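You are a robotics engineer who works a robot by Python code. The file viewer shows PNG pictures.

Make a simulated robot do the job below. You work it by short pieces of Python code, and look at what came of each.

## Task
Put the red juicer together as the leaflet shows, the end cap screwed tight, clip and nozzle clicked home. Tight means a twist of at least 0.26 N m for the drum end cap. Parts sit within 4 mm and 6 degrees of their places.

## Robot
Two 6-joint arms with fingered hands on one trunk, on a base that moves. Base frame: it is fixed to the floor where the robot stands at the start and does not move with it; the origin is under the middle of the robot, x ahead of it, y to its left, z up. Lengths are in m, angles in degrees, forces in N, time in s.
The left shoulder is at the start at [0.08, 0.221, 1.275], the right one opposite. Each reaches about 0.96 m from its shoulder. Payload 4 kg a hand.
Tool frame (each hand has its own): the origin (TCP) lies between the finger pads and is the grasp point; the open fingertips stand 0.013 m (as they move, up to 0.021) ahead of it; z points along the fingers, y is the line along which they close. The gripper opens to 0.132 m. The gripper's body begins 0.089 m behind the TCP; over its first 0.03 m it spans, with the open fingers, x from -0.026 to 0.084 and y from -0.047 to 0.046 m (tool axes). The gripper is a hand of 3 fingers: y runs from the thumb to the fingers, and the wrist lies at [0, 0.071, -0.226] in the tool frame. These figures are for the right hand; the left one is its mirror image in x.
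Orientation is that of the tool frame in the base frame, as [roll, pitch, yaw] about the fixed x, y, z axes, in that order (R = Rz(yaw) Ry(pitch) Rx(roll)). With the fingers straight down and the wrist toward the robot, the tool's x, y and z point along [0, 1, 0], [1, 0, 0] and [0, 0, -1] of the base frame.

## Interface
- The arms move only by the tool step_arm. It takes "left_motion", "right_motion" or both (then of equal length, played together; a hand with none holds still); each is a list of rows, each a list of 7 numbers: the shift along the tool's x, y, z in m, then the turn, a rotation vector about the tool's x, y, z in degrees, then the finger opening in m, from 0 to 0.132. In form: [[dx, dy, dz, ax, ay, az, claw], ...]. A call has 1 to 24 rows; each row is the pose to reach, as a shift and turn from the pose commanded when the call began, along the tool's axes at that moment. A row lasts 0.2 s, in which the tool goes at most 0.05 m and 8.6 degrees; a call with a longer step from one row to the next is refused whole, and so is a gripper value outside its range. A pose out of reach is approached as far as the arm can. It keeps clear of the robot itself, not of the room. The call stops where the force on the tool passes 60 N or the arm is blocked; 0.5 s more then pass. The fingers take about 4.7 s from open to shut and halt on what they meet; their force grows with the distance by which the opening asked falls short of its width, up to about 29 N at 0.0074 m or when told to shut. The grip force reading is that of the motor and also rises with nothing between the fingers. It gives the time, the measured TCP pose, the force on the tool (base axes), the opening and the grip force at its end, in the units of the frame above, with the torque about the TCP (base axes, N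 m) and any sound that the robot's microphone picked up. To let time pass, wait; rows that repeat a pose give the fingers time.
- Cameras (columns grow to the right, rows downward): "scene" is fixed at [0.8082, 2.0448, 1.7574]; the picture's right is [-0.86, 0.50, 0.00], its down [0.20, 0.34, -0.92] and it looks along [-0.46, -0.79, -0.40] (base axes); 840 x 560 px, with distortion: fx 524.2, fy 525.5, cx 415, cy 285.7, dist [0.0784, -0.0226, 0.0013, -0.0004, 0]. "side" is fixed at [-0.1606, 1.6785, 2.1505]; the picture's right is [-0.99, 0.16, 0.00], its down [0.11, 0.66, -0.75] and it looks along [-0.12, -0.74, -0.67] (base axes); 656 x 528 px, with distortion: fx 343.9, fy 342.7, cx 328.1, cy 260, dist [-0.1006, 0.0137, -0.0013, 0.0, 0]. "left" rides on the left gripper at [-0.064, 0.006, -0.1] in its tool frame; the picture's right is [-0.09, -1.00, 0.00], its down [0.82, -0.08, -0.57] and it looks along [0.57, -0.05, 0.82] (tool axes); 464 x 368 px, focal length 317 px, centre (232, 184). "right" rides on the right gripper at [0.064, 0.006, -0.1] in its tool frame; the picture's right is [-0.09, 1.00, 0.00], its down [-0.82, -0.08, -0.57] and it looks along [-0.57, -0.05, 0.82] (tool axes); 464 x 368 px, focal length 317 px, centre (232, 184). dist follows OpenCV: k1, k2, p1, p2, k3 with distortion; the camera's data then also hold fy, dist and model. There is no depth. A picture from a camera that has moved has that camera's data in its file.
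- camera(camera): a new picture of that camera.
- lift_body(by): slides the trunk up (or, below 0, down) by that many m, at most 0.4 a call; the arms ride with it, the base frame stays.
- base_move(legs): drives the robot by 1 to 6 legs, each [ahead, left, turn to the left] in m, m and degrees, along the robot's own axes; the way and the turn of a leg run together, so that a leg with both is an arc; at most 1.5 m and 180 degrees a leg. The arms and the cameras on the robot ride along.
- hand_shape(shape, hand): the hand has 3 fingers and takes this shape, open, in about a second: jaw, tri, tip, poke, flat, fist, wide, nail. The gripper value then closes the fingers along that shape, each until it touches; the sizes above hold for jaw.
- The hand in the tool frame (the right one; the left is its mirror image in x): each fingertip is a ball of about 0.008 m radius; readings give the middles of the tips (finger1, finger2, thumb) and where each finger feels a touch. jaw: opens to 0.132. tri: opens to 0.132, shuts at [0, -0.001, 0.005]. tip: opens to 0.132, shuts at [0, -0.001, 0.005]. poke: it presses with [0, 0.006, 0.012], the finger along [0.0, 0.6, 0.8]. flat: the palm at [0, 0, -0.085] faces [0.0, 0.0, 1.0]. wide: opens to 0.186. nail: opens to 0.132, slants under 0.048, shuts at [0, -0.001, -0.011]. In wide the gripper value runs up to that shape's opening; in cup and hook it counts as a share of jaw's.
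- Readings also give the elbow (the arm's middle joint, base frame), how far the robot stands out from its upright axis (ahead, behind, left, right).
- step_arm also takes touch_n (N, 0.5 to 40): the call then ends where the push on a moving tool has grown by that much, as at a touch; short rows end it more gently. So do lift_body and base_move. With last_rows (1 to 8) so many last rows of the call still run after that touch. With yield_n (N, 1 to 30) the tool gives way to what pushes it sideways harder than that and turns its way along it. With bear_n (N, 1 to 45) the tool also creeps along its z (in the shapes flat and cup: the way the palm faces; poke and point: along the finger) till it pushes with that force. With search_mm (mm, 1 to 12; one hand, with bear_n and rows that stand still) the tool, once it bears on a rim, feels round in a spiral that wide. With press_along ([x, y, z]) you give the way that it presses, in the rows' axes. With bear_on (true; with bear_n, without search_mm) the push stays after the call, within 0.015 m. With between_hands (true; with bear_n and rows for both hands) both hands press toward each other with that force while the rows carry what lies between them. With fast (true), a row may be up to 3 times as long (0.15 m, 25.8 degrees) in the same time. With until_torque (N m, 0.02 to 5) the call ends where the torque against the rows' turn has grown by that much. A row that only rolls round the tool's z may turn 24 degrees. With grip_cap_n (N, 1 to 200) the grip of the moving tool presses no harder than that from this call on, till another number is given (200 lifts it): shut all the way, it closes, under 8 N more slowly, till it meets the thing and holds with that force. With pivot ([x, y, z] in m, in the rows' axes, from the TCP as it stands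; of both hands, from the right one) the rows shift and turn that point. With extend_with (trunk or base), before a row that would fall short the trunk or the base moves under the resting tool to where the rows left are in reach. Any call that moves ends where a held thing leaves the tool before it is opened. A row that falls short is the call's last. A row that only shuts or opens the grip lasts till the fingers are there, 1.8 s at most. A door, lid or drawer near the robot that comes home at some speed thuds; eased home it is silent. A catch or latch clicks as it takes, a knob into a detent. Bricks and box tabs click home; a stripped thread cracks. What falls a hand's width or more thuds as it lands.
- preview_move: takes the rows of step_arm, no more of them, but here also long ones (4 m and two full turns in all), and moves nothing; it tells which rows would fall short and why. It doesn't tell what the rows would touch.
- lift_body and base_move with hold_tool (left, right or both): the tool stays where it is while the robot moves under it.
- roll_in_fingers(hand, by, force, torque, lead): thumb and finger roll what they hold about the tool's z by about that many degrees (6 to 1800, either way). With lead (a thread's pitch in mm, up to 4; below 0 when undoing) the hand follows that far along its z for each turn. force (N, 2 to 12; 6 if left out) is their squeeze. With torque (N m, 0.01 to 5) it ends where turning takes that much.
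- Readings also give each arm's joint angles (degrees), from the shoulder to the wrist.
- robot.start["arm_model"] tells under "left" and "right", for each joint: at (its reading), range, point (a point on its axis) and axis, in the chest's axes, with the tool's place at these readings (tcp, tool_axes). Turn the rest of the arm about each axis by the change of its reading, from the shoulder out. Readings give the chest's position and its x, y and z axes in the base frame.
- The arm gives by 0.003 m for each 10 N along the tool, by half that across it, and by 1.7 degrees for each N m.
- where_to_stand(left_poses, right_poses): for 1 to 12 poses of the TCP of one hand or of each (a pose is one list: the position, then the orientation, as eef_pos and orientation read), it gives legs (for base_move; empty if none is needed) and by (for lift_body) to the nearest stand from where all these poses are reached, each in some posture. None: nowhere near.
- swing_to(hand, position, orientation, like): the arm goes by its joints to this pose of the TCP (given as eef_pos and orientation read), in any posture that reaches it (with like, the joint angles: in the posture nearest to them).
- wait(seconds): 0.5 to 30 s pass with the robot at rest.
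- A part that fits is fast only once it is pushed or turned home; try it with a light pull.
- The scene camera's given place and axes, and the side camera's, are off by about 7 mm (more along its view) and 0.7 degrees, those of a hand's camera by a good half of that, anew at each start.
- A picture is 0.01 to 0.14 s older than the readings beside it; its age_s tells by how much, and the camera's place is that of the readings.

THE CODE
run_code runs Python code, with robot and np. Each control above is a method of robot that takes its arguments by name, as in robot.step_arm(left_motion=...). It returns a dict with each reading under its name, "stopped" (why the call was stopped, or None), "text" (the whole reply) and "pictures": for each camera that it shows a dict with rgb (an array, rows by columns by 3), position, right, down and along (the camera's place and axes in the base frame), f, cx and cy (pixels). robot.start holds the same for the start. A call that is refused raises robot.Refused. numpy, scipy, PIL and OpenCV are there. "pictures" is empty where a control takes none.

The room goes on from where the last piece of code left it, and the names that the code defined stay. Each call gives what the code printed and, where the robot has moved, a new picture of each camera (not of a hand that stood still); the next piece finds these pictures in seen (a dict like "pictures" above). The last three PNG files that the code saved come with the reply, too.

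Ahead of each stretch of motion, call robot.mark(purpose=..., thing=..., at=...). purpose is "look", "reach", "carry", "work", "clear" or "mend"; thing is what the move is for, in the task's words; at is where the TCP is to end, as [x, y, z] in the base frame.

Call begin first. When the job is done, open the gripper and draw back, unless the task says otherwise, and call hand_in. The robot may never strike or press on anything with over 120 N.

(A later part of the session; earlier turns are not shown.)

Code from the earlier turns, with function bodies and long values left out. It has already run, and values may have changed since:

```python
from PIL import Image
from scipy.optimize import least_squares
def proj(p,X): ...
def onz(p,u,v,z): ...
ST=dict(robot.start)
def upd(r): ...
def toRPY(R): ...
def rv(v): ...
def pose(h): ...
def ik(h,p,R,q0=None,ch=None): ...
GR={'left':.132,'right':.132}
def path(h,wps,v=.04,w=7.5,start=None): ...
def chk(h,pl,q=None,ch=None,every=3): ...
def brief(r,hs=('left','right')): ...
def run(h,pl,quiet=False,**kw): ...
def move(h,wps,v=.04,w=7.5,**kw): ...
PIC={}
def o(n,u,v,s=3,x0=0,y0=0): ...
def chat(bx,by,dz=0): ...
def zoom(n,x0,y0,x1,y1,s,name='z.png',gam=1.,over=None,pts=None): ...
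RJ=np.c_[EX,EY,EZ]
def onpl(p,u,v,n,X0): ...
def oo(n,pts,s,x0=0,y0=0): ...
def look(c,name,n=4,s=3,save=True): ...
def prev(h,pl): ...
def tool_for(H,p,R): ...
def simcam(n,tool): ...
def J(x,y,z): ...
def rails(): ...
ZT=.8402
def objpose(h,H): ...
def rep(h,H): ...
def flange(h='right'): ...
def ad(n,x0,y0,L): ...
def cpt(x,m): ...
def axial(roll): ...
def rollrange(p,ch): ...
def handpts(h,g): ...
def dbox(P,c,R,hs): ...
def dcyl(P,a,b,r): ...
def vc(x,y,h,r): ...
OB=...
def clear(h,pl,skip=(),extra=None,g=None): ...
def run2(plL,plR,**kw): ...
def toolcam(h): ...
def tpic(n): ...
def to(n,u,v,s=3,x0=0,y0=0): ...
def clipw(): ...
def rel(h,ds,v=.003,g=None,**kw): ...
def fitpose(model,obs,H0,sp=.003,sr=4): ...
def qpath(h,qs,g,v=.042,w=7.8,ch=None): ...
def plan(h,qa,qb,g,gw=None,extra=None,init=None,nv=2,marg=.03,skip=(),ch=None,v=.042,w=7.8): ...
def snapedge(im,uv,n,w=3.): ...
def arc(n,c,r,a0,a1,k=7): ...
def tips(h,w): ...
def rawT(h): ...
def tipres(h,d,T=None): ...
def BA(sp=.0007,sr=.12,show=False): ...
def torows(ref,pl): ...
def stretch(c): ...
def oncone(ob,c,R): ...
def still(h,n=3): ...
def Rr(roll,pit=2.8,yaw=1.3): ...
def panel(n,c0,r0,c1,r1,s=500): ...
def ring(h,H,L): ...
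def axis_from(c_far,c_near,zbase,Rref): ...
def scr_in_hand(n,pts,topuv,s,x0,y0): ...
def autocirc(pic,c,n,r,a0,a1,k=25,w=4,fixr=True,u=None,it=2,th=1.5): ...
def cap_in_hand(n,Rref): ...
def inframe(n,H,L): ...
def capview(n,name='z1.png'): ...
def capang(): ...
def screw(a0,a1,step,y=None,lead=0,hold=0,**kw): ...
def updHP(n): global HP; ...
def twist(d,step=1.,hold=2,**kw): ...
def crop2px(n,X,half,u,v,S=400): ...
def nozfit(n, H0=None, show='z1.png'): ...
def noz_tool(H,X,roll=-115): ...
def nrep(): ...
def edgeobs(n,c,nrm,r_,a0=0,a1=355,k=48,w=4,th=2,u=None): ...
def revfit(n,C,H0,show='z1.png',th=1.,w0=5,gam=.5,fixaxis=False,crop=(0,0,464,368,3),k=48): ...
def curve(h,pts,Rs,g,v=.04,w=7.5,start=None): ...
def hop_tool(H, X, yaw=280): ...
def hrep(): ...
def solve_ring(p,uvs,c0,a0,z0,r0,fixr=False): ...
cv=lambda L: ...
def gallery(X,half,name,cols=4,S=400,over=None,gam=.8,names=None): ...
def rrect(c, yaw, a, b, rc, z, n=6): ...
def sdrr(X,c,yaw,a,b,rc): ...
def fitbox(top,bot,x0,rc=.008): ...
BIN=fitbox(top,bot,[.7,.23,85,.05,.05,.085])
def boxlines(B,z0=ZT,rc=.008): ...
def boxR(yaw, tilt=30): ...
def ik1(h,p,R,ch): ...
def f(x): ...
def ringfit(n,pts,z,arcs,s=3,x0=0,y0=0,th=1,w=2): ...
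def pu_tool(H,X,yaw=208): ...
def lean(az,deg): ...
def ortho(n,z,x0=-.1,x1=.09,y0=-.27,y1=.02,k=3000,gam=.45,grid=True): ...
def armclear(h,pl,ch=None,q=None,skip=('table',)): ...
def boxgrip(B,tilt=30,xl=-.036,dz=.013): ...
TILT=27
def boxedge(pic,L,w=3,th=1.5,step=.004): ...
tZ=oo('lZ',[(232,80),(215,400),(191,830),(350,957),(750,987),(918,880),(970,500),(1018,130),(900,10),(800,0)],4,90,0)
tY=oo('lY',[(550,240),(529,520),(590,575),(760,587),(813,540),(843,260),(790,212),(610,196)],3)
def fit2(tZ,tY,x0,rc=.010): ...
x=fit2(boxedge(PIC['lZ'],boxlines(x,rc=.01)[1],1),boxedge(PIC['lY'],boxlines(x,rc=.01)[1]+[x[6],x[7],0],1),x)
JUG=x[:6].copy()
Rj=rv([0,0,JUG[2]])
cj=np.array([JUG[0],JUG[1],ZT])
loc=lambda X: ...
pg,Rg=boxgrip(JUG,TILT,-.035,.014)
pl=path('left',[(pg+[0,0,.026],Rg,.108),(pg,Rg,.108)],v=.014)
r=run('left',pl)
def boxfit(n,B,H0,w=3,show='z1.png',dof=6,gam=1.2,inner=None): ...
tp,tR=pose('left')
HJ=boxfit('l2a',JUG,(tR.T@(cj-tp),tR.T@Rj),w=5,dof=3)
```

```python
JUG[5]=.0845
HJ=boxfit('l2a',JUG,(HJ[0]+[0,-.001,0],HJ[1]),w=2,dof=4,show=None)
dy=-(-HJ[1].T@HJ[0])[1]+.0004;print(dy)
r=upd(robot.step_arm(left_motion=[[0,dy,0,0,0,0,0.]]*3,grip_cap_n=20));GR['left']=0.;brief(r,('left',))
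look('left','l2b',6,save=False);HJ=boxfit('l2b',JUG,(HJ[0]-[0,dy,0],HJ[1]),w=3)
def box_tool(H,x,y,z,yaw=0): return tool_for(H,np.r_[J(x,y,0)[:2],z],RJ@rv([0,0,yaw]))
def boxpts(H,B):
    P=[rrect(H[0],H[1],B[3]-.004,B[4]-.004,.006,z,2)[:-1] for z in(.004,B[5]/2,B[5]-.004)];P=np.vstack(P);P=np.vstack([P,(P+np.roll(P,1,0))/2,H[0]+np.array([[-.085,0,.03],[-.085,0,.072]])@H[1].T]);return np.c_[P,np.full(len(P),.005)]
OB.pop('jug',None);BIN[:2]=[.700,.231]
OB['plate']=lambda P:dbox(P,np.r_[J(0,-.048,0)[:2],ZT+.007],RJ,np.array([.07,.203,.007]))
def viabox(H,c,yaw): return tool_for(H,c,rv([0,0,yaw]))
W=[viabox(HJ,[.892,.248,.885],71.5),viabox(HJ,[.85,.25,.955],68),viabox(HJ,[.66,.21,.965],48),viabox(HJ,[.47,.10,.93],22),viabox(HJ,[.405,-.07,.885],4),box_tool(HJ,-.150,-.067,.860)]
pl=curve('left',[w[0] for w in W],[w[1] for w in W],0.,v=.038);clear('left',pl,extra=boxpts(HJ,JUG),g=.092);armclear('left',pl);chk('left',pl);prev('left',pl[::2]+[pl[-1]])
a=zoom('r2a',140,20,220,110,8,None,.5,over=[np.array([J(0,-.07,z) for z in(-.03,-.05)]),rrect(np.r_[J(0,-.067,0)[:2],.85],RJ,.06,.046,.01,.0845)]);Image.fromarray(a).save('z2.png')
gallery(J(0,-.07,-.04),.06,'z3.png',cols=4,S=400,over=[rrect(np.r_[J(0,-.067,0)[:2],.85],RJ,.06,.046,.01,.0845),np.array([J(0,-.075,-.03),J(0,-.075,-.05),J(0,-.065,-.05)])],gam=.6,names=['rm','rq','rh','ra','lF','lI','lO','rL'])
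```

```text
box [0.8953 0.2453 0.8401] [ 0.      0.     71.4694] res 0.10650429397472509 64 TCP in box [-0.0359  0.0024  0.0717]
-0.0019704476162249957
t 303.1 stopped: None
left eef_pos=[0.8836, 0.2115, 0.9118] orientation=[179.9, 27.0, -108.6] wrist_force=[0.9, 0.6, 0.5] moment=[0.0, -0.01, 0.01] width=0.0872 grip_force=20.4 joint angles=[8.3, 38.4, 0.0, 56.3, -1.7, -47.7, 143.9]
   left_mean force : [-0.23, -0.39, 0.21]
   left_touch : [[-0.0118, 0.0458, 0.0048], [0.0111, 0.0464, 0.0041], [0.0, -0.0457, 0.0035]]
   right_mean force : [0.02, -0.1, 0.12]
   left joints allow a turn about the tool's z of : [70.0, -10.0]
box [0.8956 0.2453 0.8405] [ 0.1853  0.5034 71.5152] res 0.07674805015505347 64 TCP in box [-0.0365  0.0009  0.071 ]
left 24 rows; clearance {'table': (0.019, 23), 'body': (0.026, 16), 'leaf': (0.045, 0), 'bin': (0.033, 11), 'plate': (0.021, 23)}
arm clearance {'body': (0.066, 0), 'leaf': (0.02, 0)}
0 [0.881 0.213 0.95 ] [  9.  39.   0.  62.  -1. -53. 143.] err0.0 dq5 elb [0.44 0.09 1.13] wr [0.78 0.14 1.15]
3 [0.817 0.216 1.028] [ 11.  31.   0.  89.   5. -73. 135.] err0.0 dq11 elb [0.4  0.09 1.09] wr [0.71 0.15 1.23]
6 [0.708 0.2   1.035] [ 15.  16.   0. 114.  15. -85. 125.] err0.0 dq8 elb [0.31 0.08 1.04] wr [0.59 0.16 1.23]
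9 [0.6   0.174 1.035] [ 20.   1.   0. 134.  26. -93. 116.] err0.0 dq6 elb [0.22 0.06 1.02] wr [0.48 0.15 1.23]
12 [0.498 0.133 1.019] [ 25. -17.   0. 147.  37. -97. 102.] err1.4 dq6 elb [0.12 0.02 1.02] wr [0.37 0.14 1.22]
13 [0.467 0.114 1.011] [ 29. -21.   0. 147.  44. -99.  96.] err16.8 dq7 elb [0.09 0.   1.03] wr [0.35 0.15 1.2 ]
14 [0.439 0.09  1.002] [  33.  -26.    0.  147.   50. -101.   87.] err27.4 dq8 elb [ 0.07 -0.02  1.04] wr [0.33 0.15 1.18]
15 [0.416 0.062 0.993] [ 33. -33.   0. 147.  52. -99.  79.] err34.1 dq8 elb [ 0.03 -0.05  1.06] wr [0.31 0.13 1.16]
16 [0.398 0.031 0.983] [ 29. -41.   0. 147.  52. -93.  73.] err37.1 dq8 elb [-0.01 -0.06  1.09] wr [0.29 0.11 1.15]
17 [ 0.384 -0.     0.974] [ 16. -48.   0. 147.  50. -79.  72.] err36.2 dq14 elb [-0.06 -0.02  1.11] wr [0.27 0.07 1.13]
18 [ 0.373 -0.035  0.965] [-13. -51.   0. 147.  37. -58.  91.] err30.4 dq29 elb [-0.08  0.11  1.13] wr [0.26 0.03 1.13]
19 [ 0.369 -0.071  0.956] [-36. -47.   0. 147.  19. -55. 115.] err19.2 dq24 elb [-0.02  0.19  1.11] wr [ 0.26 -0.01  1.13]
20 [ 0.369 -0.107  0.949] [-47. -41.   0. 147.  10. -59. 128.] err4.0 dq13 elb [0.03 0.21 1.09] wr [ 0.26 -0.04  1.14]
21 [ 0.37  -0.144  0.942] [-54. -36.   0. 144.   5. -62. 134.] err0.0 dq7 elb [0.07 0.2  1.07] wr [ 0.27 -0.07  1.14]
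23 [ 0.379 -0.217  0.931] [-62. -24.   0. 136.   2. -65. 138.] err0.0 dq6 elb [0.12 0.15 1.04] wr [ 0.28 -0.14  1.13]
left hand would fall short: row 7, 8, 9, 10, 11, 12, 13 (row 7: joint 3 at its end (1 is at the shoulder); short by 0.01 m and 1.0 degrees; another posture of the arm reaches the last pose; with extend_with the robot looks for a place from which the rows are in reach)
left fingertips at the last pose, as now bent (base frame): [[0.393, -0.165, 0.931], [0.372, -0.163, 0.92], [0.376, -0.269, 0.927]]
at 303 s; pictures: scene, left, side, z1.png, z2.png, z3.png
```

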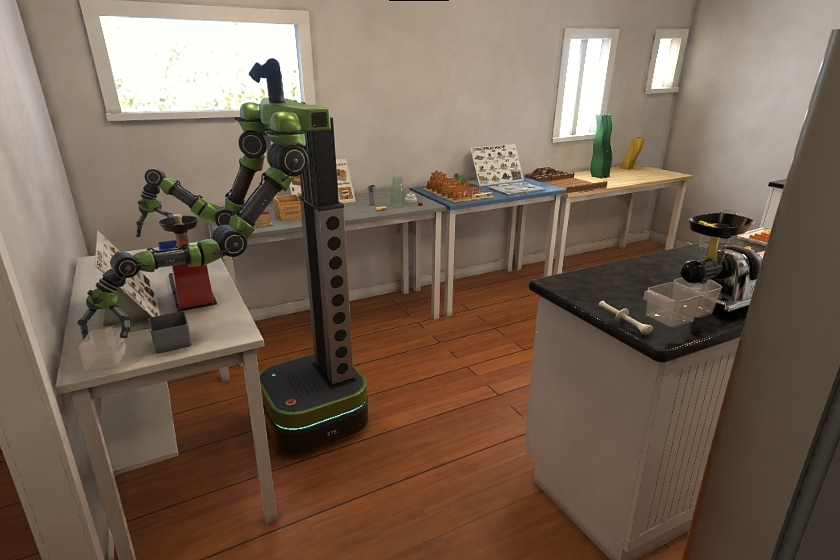

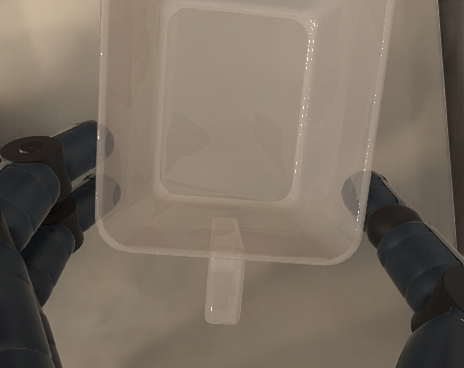

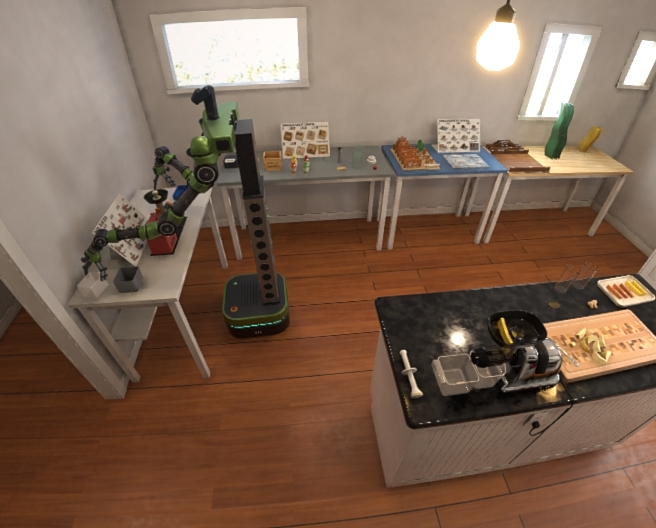

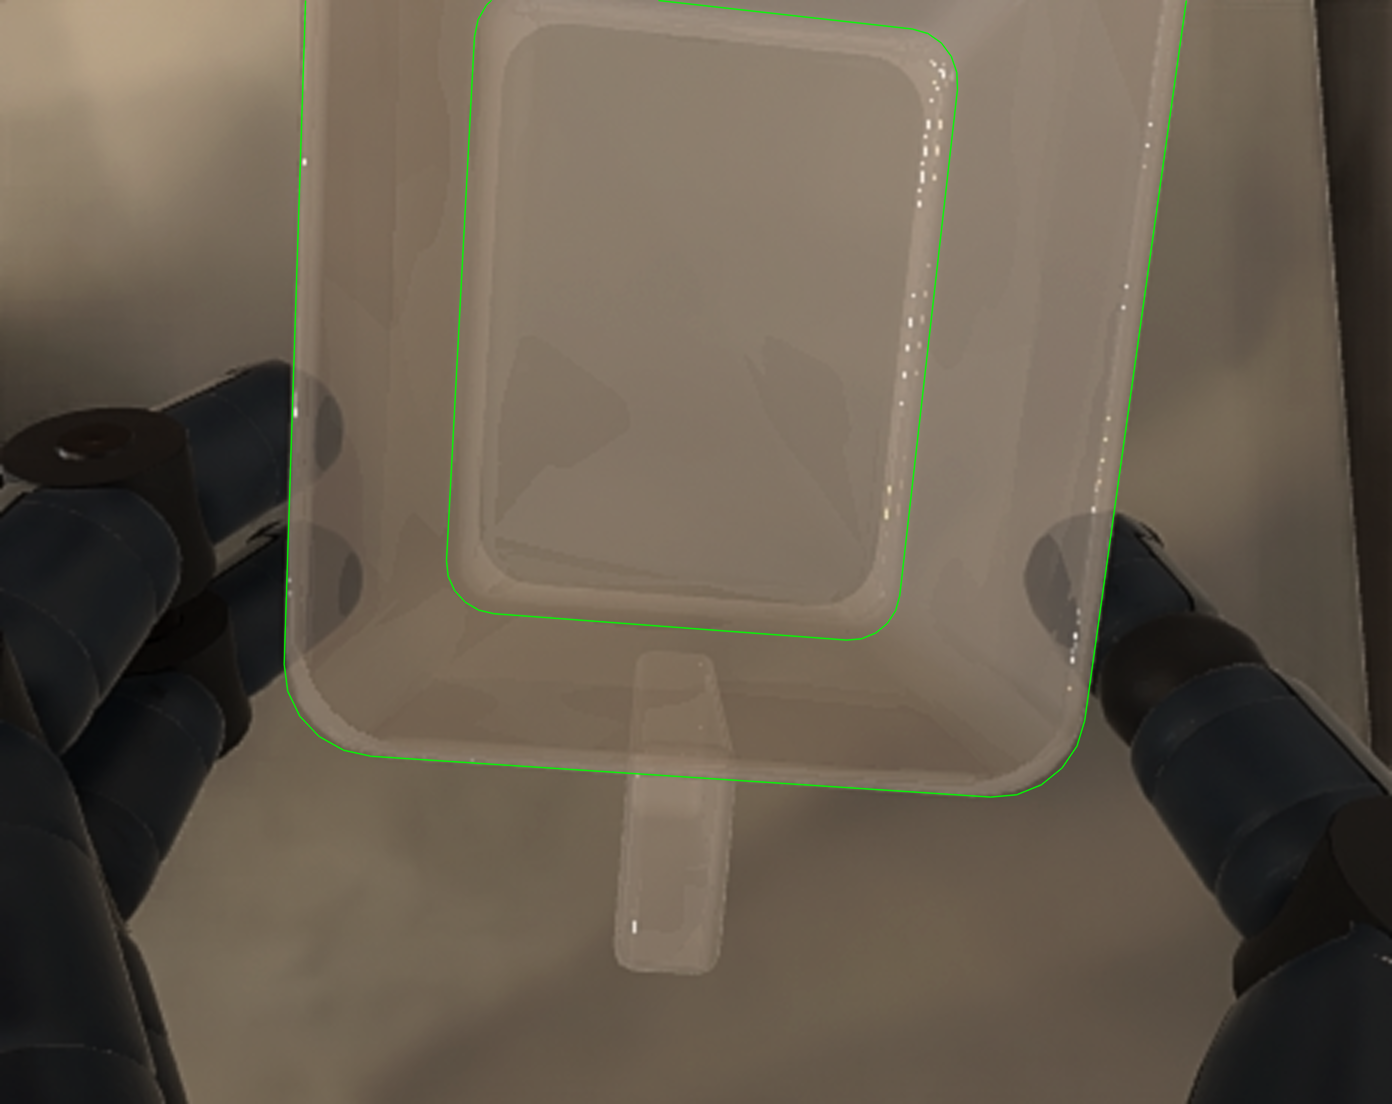

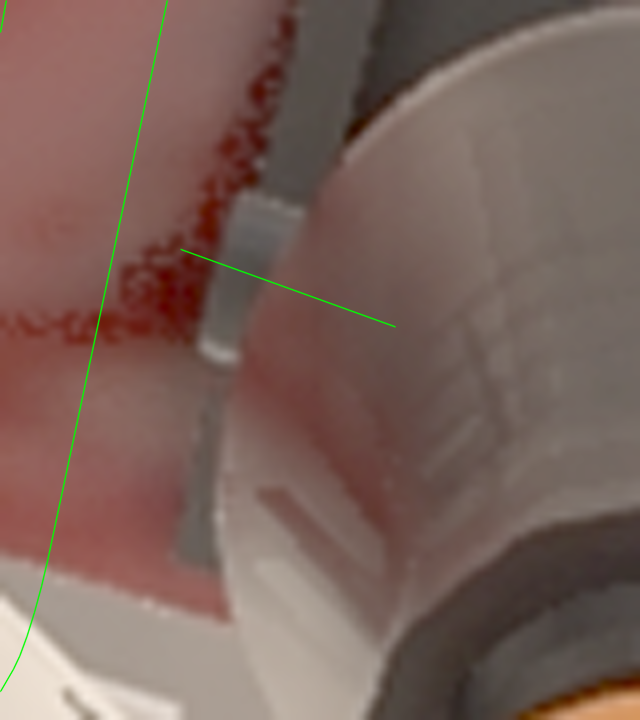

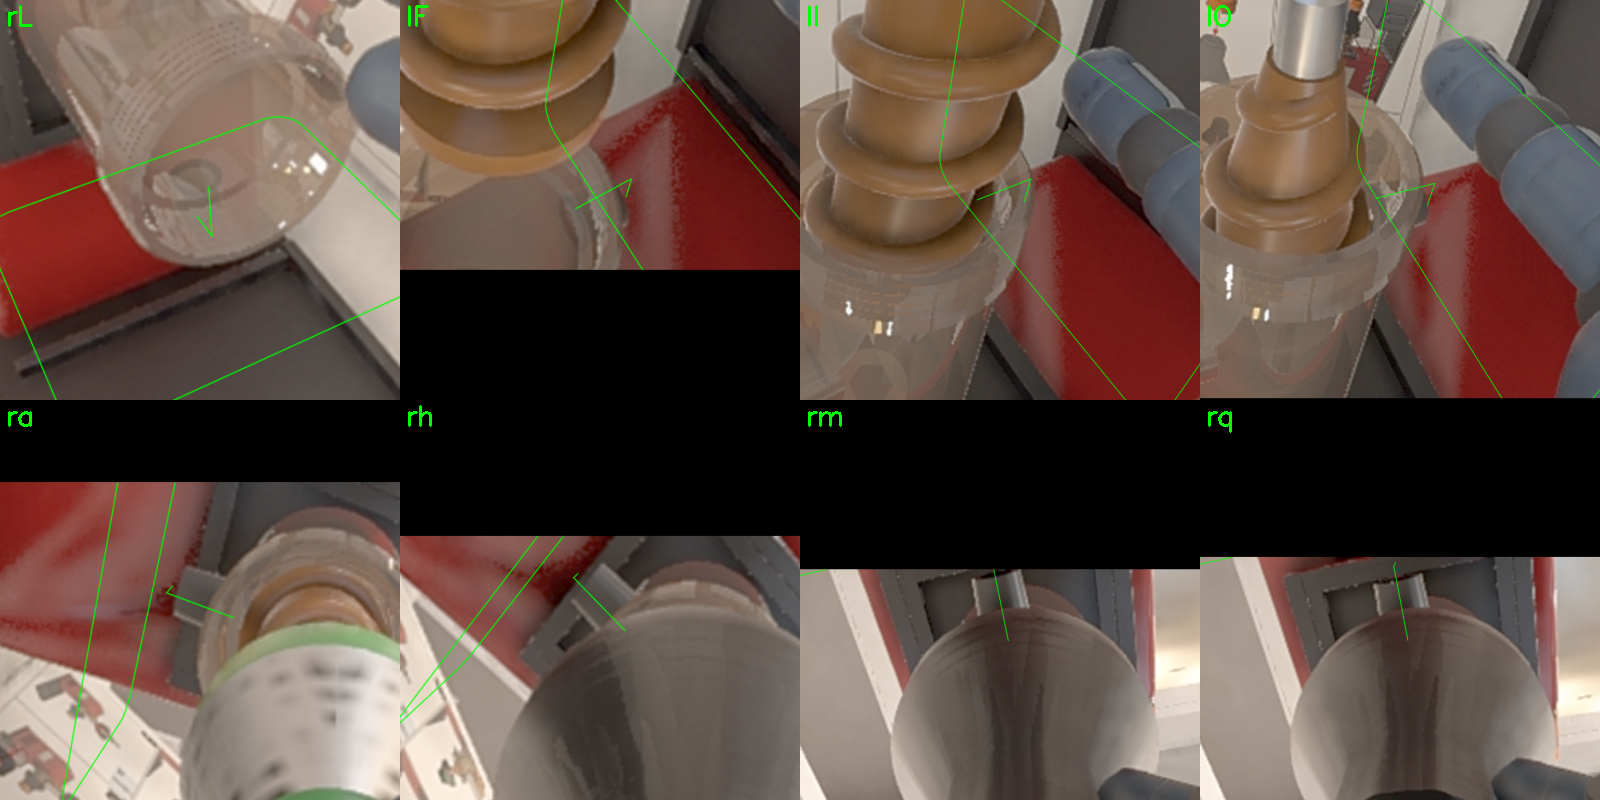

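```python
W0=[viabox(HJ,[.893,.247,.885],71.5),viabox(HJ,[.86,.255,.955],68)]
pl0=curve('left',[w[0] for w in W0],[w[1] for w in W0],0.,v=.024)
sh=np.array([-.10,-.04,0]);b=ST['robot x, y, heading'];chN=chat(b[0]+sh[0],b[1]+sh[1])
def jugway(start):
    W=[viabox(HJ,[.63,.195,.958],46),viabox(HJ,[.47,.10,.92],22),viabox(HJ,[.405,-.07,.88],4),box_tool(HJ,-.150,-.067,.860)]
    return curve('left',[w[0] for w in W],[w[1] for w in W],0.,v=.038,start=start)
pl=jugway((pl0[-1][0]+sh,pl0[-1][1]));q_=chk('left',pl0);clear('left',pl0+[(pl0[-1][0]+sh*t,pl0[-1][1],0.) for t in(.3,.6,1)]+pl,extra=boxpts(HJ,JUG),g=.092);armclear('left',pl,chN,q_);chk('left',pl,q_,chN,2)
print(ik('left',*boxgrip(BIN,TILT,-.035,.014),[10,20,0,80,-10,-60,150],chN))
for y in(-.067,-.179):
    for x in(-.125,-.08): print(ik('left',np.r_[J(x,y,0)[:2],.903],boxR(-3.3,55),[-50,0,0,110,20,-50,110],chN))
```

```text
0 [0.883 0.212 0.933] [  8.  39.   0.  58.  -2. -50. 143.] err0.0 dq2 elb [0.44 0.09 1.13] wr [0.78 0.14 1.13]
3 [0.869 0.216 0.992] [  9.  37.   0.  71.   1. -61. 140.] err0.0 dq5 elb [0.43 0.09 1.12] wr [0.77 0.14 1.19]
5 [0.845 0.222 1.026] [ 11.  35.   0.  81.   3. -69. 137.] err0.0 dq5 elb [0.42 0.09 1.11] wr [0.74 0.15 1.23]
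Traceback (most recent call last):
  File "code157", line 7, in <module>
    pl=jugway((pl0[-1][0]+sh,pl0[-1][1]));q_=chk('left',pl0);clear('left',pl0+[(pl0[-1][0]+sh*t,pl0[-1][1],0.) for t in(.3,.6,1)]+pl,extra=boxpts(HJ,JUG),g=.092);armclear('left',pl,chN,q_);chk('left',pl,q_,chN,2)
                                                             ~~~~~^^^^^^^^^^^^^^^^^^^^^^^^^^^^^^^^^^^^^^^^^^^^^^^^^^^^^^^^^^^^^^^^^^^^^^^^^^^^^^^^^^^^^^^^^^^^^^^
  File "code34", line 30, in clear
    d=(f(Pw)-H[:,3]).min()
       ~^^^^
  File "code53", line 3, in <lambda>
    W0=onz(*o('rB',160,665),ZT);OB['wall']=lambda P:(W0-P)@EX+.005
                                                     ~~^~
ValueError: setting an array element with a sequence. The requested array has an inhomogeneous shape after 3 dimensions. The detected shape was (2, 2, 3) + inhomogeneous part.
at 303 s; pictures: none, as the robot has not moved
```

```python
W0=onz(*o('rB',160,665),ZT)
print({k:np.round(f(np.array([[.45,-.1,.95]])),3) for k,f in OB.items()})
clear('left',pl0+[(pl0[-1][0]+sh*t,pl0[-1][1],0.) for t in(.3,.6,1)]+pl,extra=boxpts(HJ,JUG),g=.092);armclear('left',pl,chN,q_);chk('left',pl,q_,chN,2)
print(ik('left',*boxgrip(BIN,TILT,-.035,.014),[10,20,0,80,-10,-60,150],chN))
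for y in(-.067,-.179):
    for x in(-.125,-.08): print(ik('left',np.r_[J(x,y,0)[:2],.903],boxR(-3.3,55),[-50,0,0,110,20,-50,110],chN))
```

```text
{'table': array([0.11]), 'body': array([0.062]), 'drum': array([0.112]), 'chute': array([0.148]), 'leaf': array([0.275]), 'blue': array([0.549]), 'bin': array([0.334]), 'wall': array([0.557]), 'clip': array([0.113]), 'cap': array([0.167]), 'hopper': array([0.182]), 'knob': array([0.222]), 'plate': array([0.109])}
left 27 rows; clearance {'table': (0.019, 26), 'body': (0.026, 19), 'leaf': (0.041, 0), 'bin': (0.029, 14), 'plate': (0.021, 26)}
arm clearance {}
0 [0.708 0.181 1.028] [ 12.  29.   0.  91.   9. -74. 131.] err0.0 dq11 elb [0.29 0.05 1.09] wr [0.6  0.12 1.23]
2 [0.636 0.174 1.029] [ 17.  19.   0. 108.  19. -83. 120.] err0.0 dq8 elb [0.23 0.05 1.05] wr [0.51 0.14 1.23]
4 [0.563 0.16  1.026] [ 21.  10.   0. 121.  29. -91. 111.] err0.0 dq6 elb [0.17 0.04 1.03] wr [0.44 0.15 1.23]
6 [0.497 0.132 1.011] [ 24.  -1.   0. 131.  36. -96. 103.] err0.0 dq5 elb [0.11 0.02 1.02] wr [0.37 0.14 1.21]
8 [0.439 0.09  0.992] [ 25. -12.   0. 138.  42. -98.  94.] err0.0 dq5 elb [ 0.04 -0.01  1.02] wr [0.32 0.12 1.19]
10 [0.398 0.031 0.974] [ 18. -22.   0. 142.  42. -94.  90.] err0.0 dq5 elb [-0.02 -0.02  1.03] wr [0.28 0.07 1.17]
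12 [ 0.373 -0.035  0.958] [  4. -28.   0. 143.  39. -86.  91.] err0.0 dq8 elb [-0.06 -0.    1.05] wr [0.26 0.02 1.16]
14 [ 0.369 -0.108  0.945] [-15. -28.   0. 141.  32. -77. 100.] err0.0 dq10 elb [-0.06  0.04  1.05] wr [ 0.26 -0.04  1.14]
16 [ 0.373 -0.18   0.935] [-31. -22.   0. 136.  24. -72. 110.] err0.0 dq7 elb [-0.01  0.06  1.03] wr [ 0.27 -0.11  1.13]
17 [ 0.379 -0.217  0.931] [-36. -18.   0. 132.  22. -72. 114.] err0.0 dq6 elb [0.02 0.05 1.03] wr [ 0.28 -0.14  1.13]
(array([  8.8176,  28.4877,   0.    ,  73.1502, -16.5659, -57.4524, 164.1733]), np.float64(1.7702463451854617e-12))
(array([-39.2141, -22.8594,   0.    , 118.807 ,  16.0294, -33.3079,  96.4775]), np.float64(1.8880865049049665e-08))
(array([-33.6236, -16.9329,   0.    , 114.4684,  23.3983, -36.682 ,  88.2931]), np.float64(4.559171475667977e-10))
(array([-56.0686, -10.5376,   0.    , 109.0583, -11.1761, -35.2106, 126.582 ]), np.float64(2.506384338270666e-10))
(array([-50.0486,  -6.1017,   0.    , 104.8424,  -1.7695, -34.7564, 116.2146]), np.float64(4.1613327828320526e-12))
at 303 s; pictures: none, as the robot has not moved
```

```python
robot.mark(purpose='carry',thing='jug',at=box_tool(HJ,-.043,-.067,.85)[0].tolist())
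r=run('left',pl0);look('left','l2c',6,save=False);H2=boxfit('l2c',JUG,HJ,w=3,show=None)
if not r['stopped'] and np.linalg.norm(H2[0]-HJ[0])<.005:
    r=upd(robot.base_move(legs=[[sh[0],sh[1],0]]));brief(r);print(r['robot x, y, heading']);look('left','l2d',6)
    pl=jugway(None);t_=robot.preview_move(left_motion=torows(pose('left'),pl))['text'];print(t_)
    if not r['stopped'] and 'every row is in reach' in t_:
        r=run('left',pl);look('left','l2e',6,save=False);look('right','r2r');HJ=boxfit('l2e',JUG,HJ,w=2,gam=.7)
```

```text
t 305.0 stopped: None
left eef_pos=[0.8461, 0.2208, 1.0258] orientation=[-179.7, 27.5, -112.1] wrist_force=[-0.2, 0.2, -1.0] moment=[-0.04, 0.0, 0.01] width=0.0855 grip_force=20.5 joint angles=[10.5, 34.4, 0.0, 82.4, 3.2, -69.3, 137.4]
   left_touch : [[-0.0116, 0.0472, 0.0046], [0.0114, 0.0457, 0.0053], [0.0003, -0.0447, 0.0037]]
   left joints allow a turn about the tool's z of : [100.0, -30.0]
box [0.8605 0.2543 0.9546] [-0.5616  0.1654 67.7989] res 0.10645885063611908 64 TCP in box [-0.0367  0.      0.0711]
t 307.0 stopped: None
left eef_pos=[0.7481, 0.1824, 1.0233] orientation=[-179.8, 27.4, -112.1] wrist_force=[-0.2, -0.4, -1.7] moment=[-0.03, 0.04, -0.02] width=0.0855 grip_force=19.9 joint angles=[10.5, 34.5, 0.0, 82.3, 3.1, -69.3, 137.4]
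right eef_pos=[0.523, -0.5801, 1.0146] orientation=[161.9, 18.3, -122.3] wrist_force=[-0.6, -0.4, 0.1] moment=[-0.02, -0.03, 0.02] width=0.1652 grip_force=0.1 joint angles=[28.0, 20.1, 0.0, 109.2, 15.8, -104.3, -164.8]
   left_touch : [[-0.0114, 0.047, 0.0049], [0.0115, 0.0466, 0.0051], [-0.0003, -0.0455, 0.0045]]
[-0.0001, -0.2122, -0.2]
every row is in reach
left fingertips at the last pose, as now bent (base frame): [[0.394, -0.166, 0.933], [0.372, -0.165, 0.922], [0.376, -0.268, 0.929]]
t 311.1 stopped: None
left eef_pos=[0.3777, -0.2167, 0.9344] orientation=[179.8, 27.4, 176.5] wrist_force=[0.5, -0.1, -0.9] moment=[-0.01, 0.04, 0.04] width=0.0855 grip_force=20.0 joint angles=[-37.4, -18.0, 0.0, 132.7, 20.5, -72.0, 115.1]
   left_touch : [[-0.0119, 0.0476, 0.0055], [0.0114, 0.0472, 0.0056], [-0.0001, -0.0452, 0.0036]]
   left joints allow a turn about the tool's z of : [60.0, -40.0]
box [ 0.4132 -0.2185  0.863 ] [ 0.4364  0.7588 -3.6142] res 0.1134928263283163 64 TCP in box [-0.0365  0.0001  0.0709]
at 311 s; pictures: scene, right, left, side, l2d.png, r2r.png, z1.png
```

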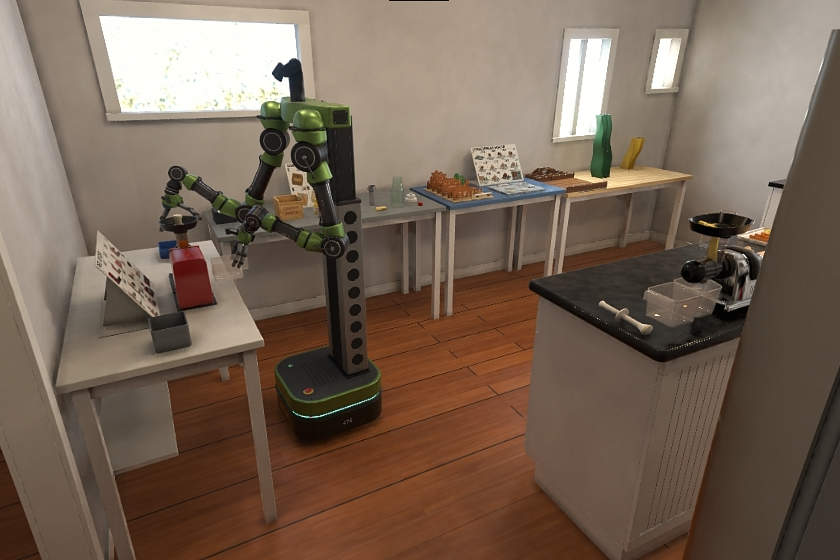

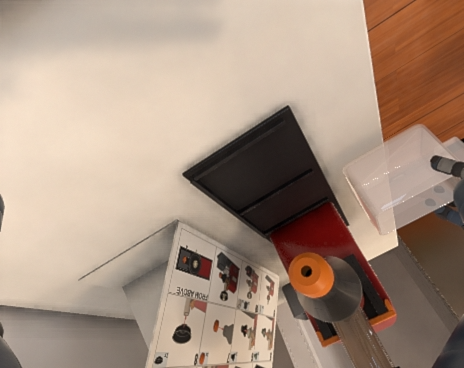

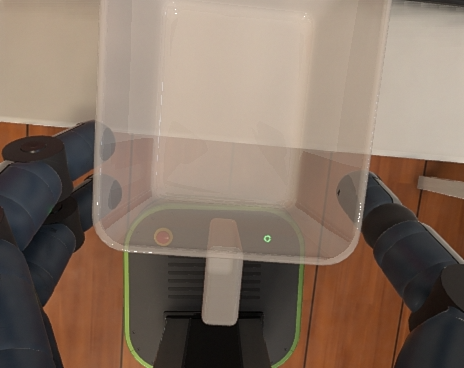

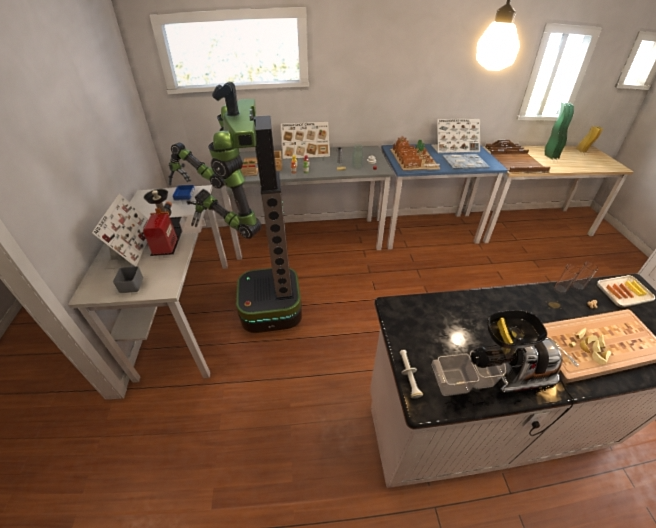

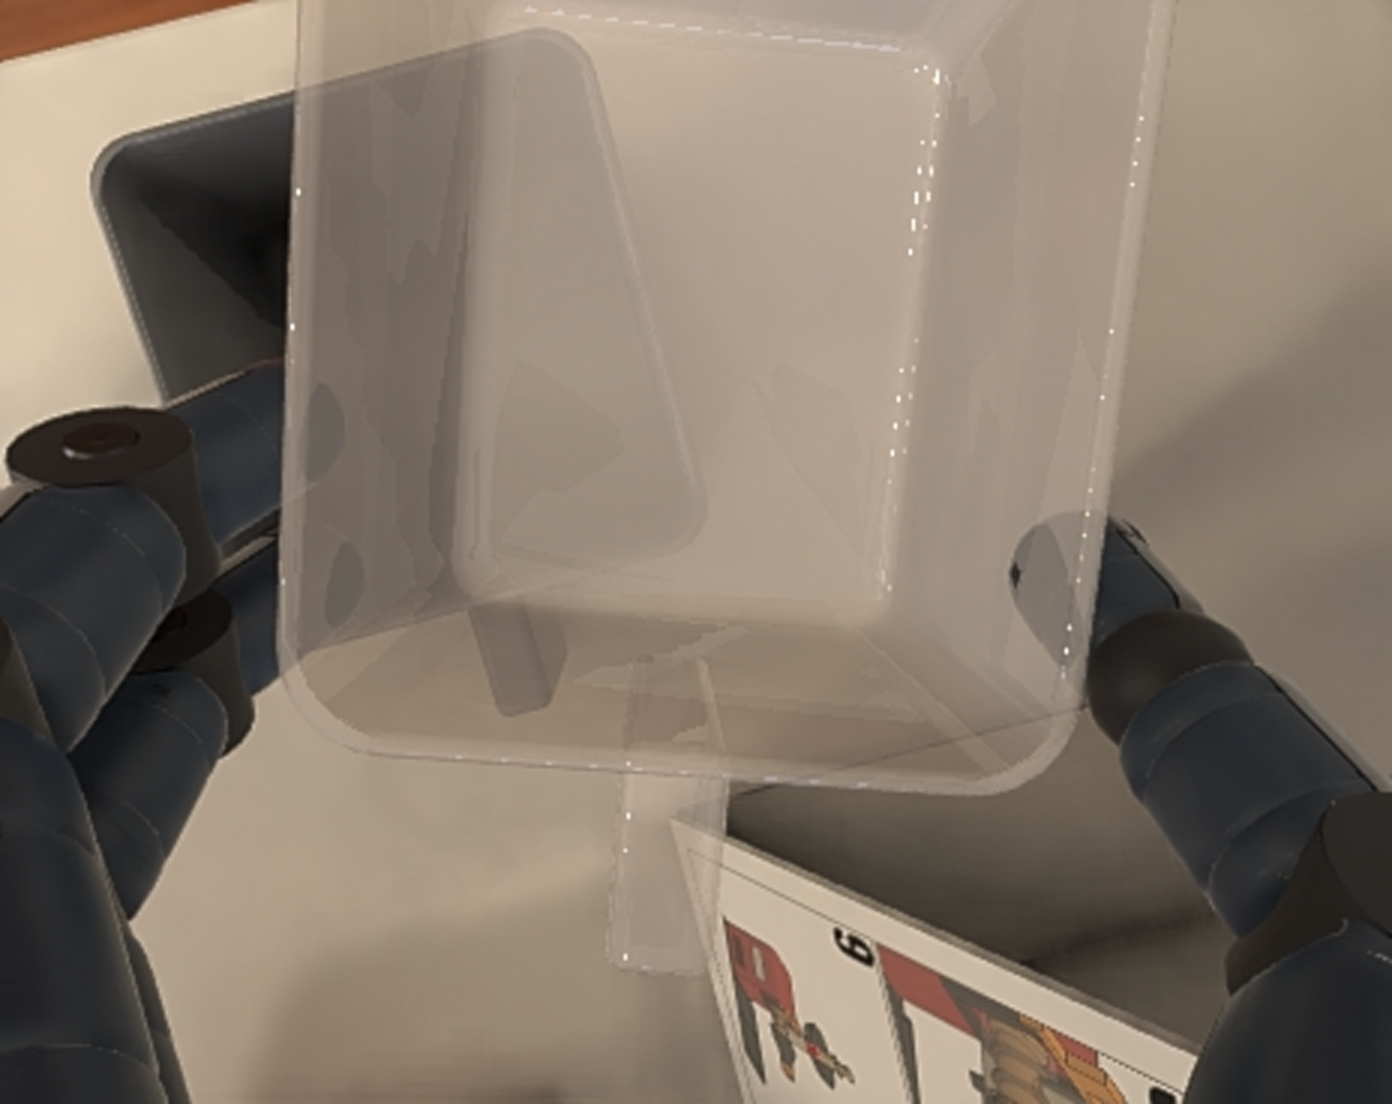

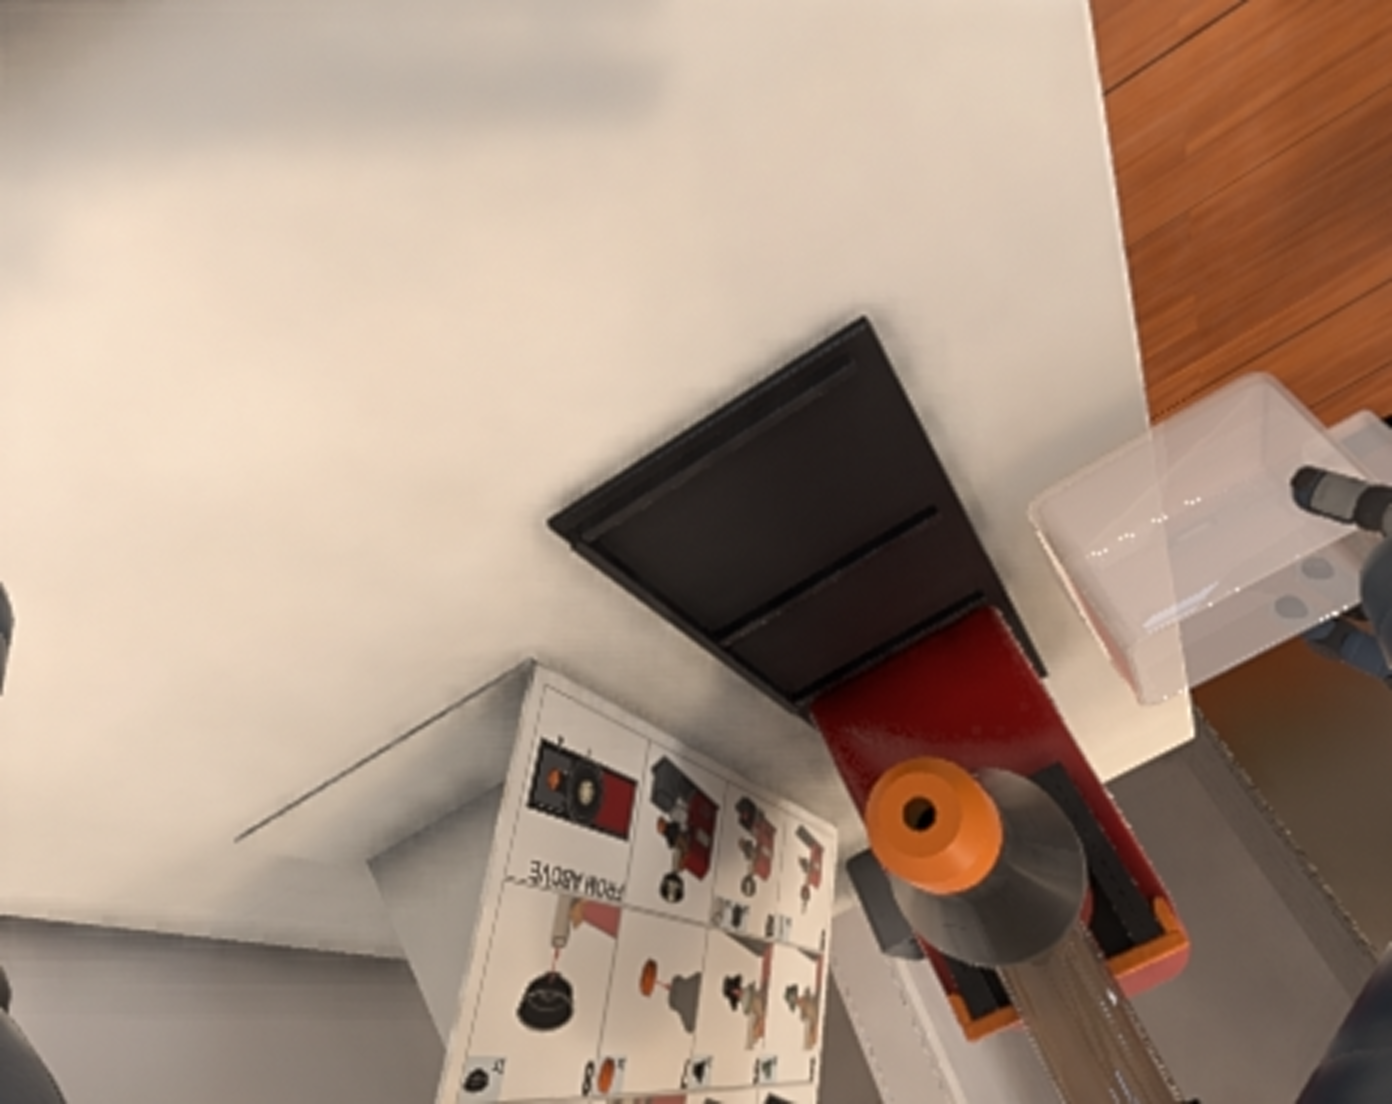

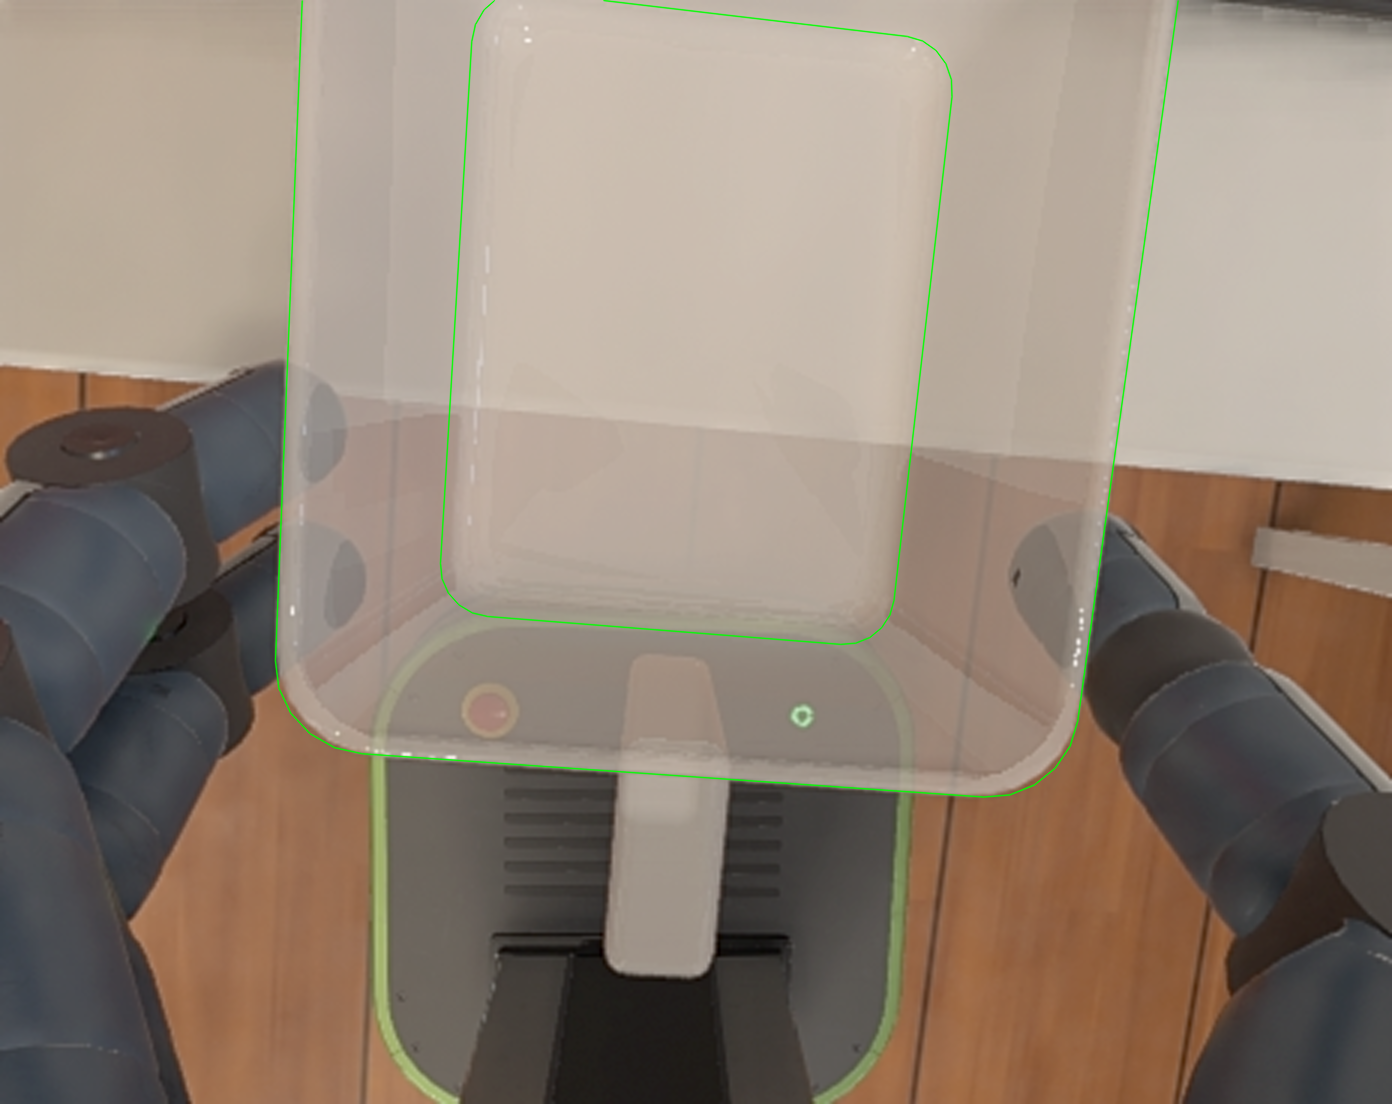

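```python
r=move('left',[(*box_tool(HJ,-.082,-.067,.8585),0.)],v=.017)
look('left','l2f',6,save=False);look('right','r2s',save=False);HJ=boxfit('l2f',JUG,HJ,w=2,show=None);rep('left',HJ)
def JZ(x,y,z): return np.r_[J(x,y,0)[:2],z]
def ridges(z=.854):
    L=[np.array([JZ(x,y,z) for x,y in[(.062,a),(-.06,a),(-.06,b),(.062,b)]]) for a,b in[(-.0125,-.0185),(-.115,-.121),(-.237,-.243)]]
    return L+[np.array([JZ(x,y,z) for x,y in[(.062,-.0125),(.068,-.0125),(.068,-.243),(.062,-.243),(.062,-.0125)]]),np.array([JZ(x,y,.85) for x,y in[(-.07,.1),(-.07,-.249),(.07,-.249),(.07,0)]])]
def boxov(H,B):
    c,R=objpose('left',H);return [rrect(c,R,B[3],B[4],.01,z) for z in(0,B[5])]+[c+np.array([[-.0595,-.007,.025],[-.089,-.007,.025],[-.089,-.007,.075],[-.0595,-.007,.075]])@R.T]
a=zoom('l2f',90,0,400,140,4,None,.6);b=zoom('l2f',90,0,400,140,4,None,.6,over=ridges()+boxov(HJ,JUG)[:1]);Image.fromarray(np.vstack([a,b])).save('z1.png')
zoom('r2s',230,90,464,310,5,'z2.png',.7,over=ridges()+boxov(HJ,JUG));
```

```text
t 312.7 stopped: None
left eef_pos=[0.4459, -0.2203, 0.928] orientation=[-179.4, 28.3, 177.4] wrist_force=[0.3, -0.1, -0.4] moment=[0.01, 0.0, 0.01] width=0.0855 grip_force=20.6 joint angles=[-30.3, -9.5, 0.0, 124.2, 25.3, -73.4, 109.0]
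   left_touch : [[-0.0115, 0.0473, 0.0046], [0.0115, 0.0472, 0.0049], [0.0002, -0.0457, 0.004]]
   left joints allow a turn about the tool's z of : [60.0, -50.0]
box [ 0.483  -0.2233  0.8575] [-0.9617 -0.5647 -2.7739] res 0.06187056063528158 64 TCP in box [-0.0365  0.      0.0709]
obj in J [-0.0825 -0.0666 -0.1383] rot [-0.9589 -0.5695  0.5607] F [ 0.3053 -0.0824 -0.4   ] M [0.01   0.0006 0.01  ]
at 313 s; pictures: scene, left, side, z1.png, z2.png
```

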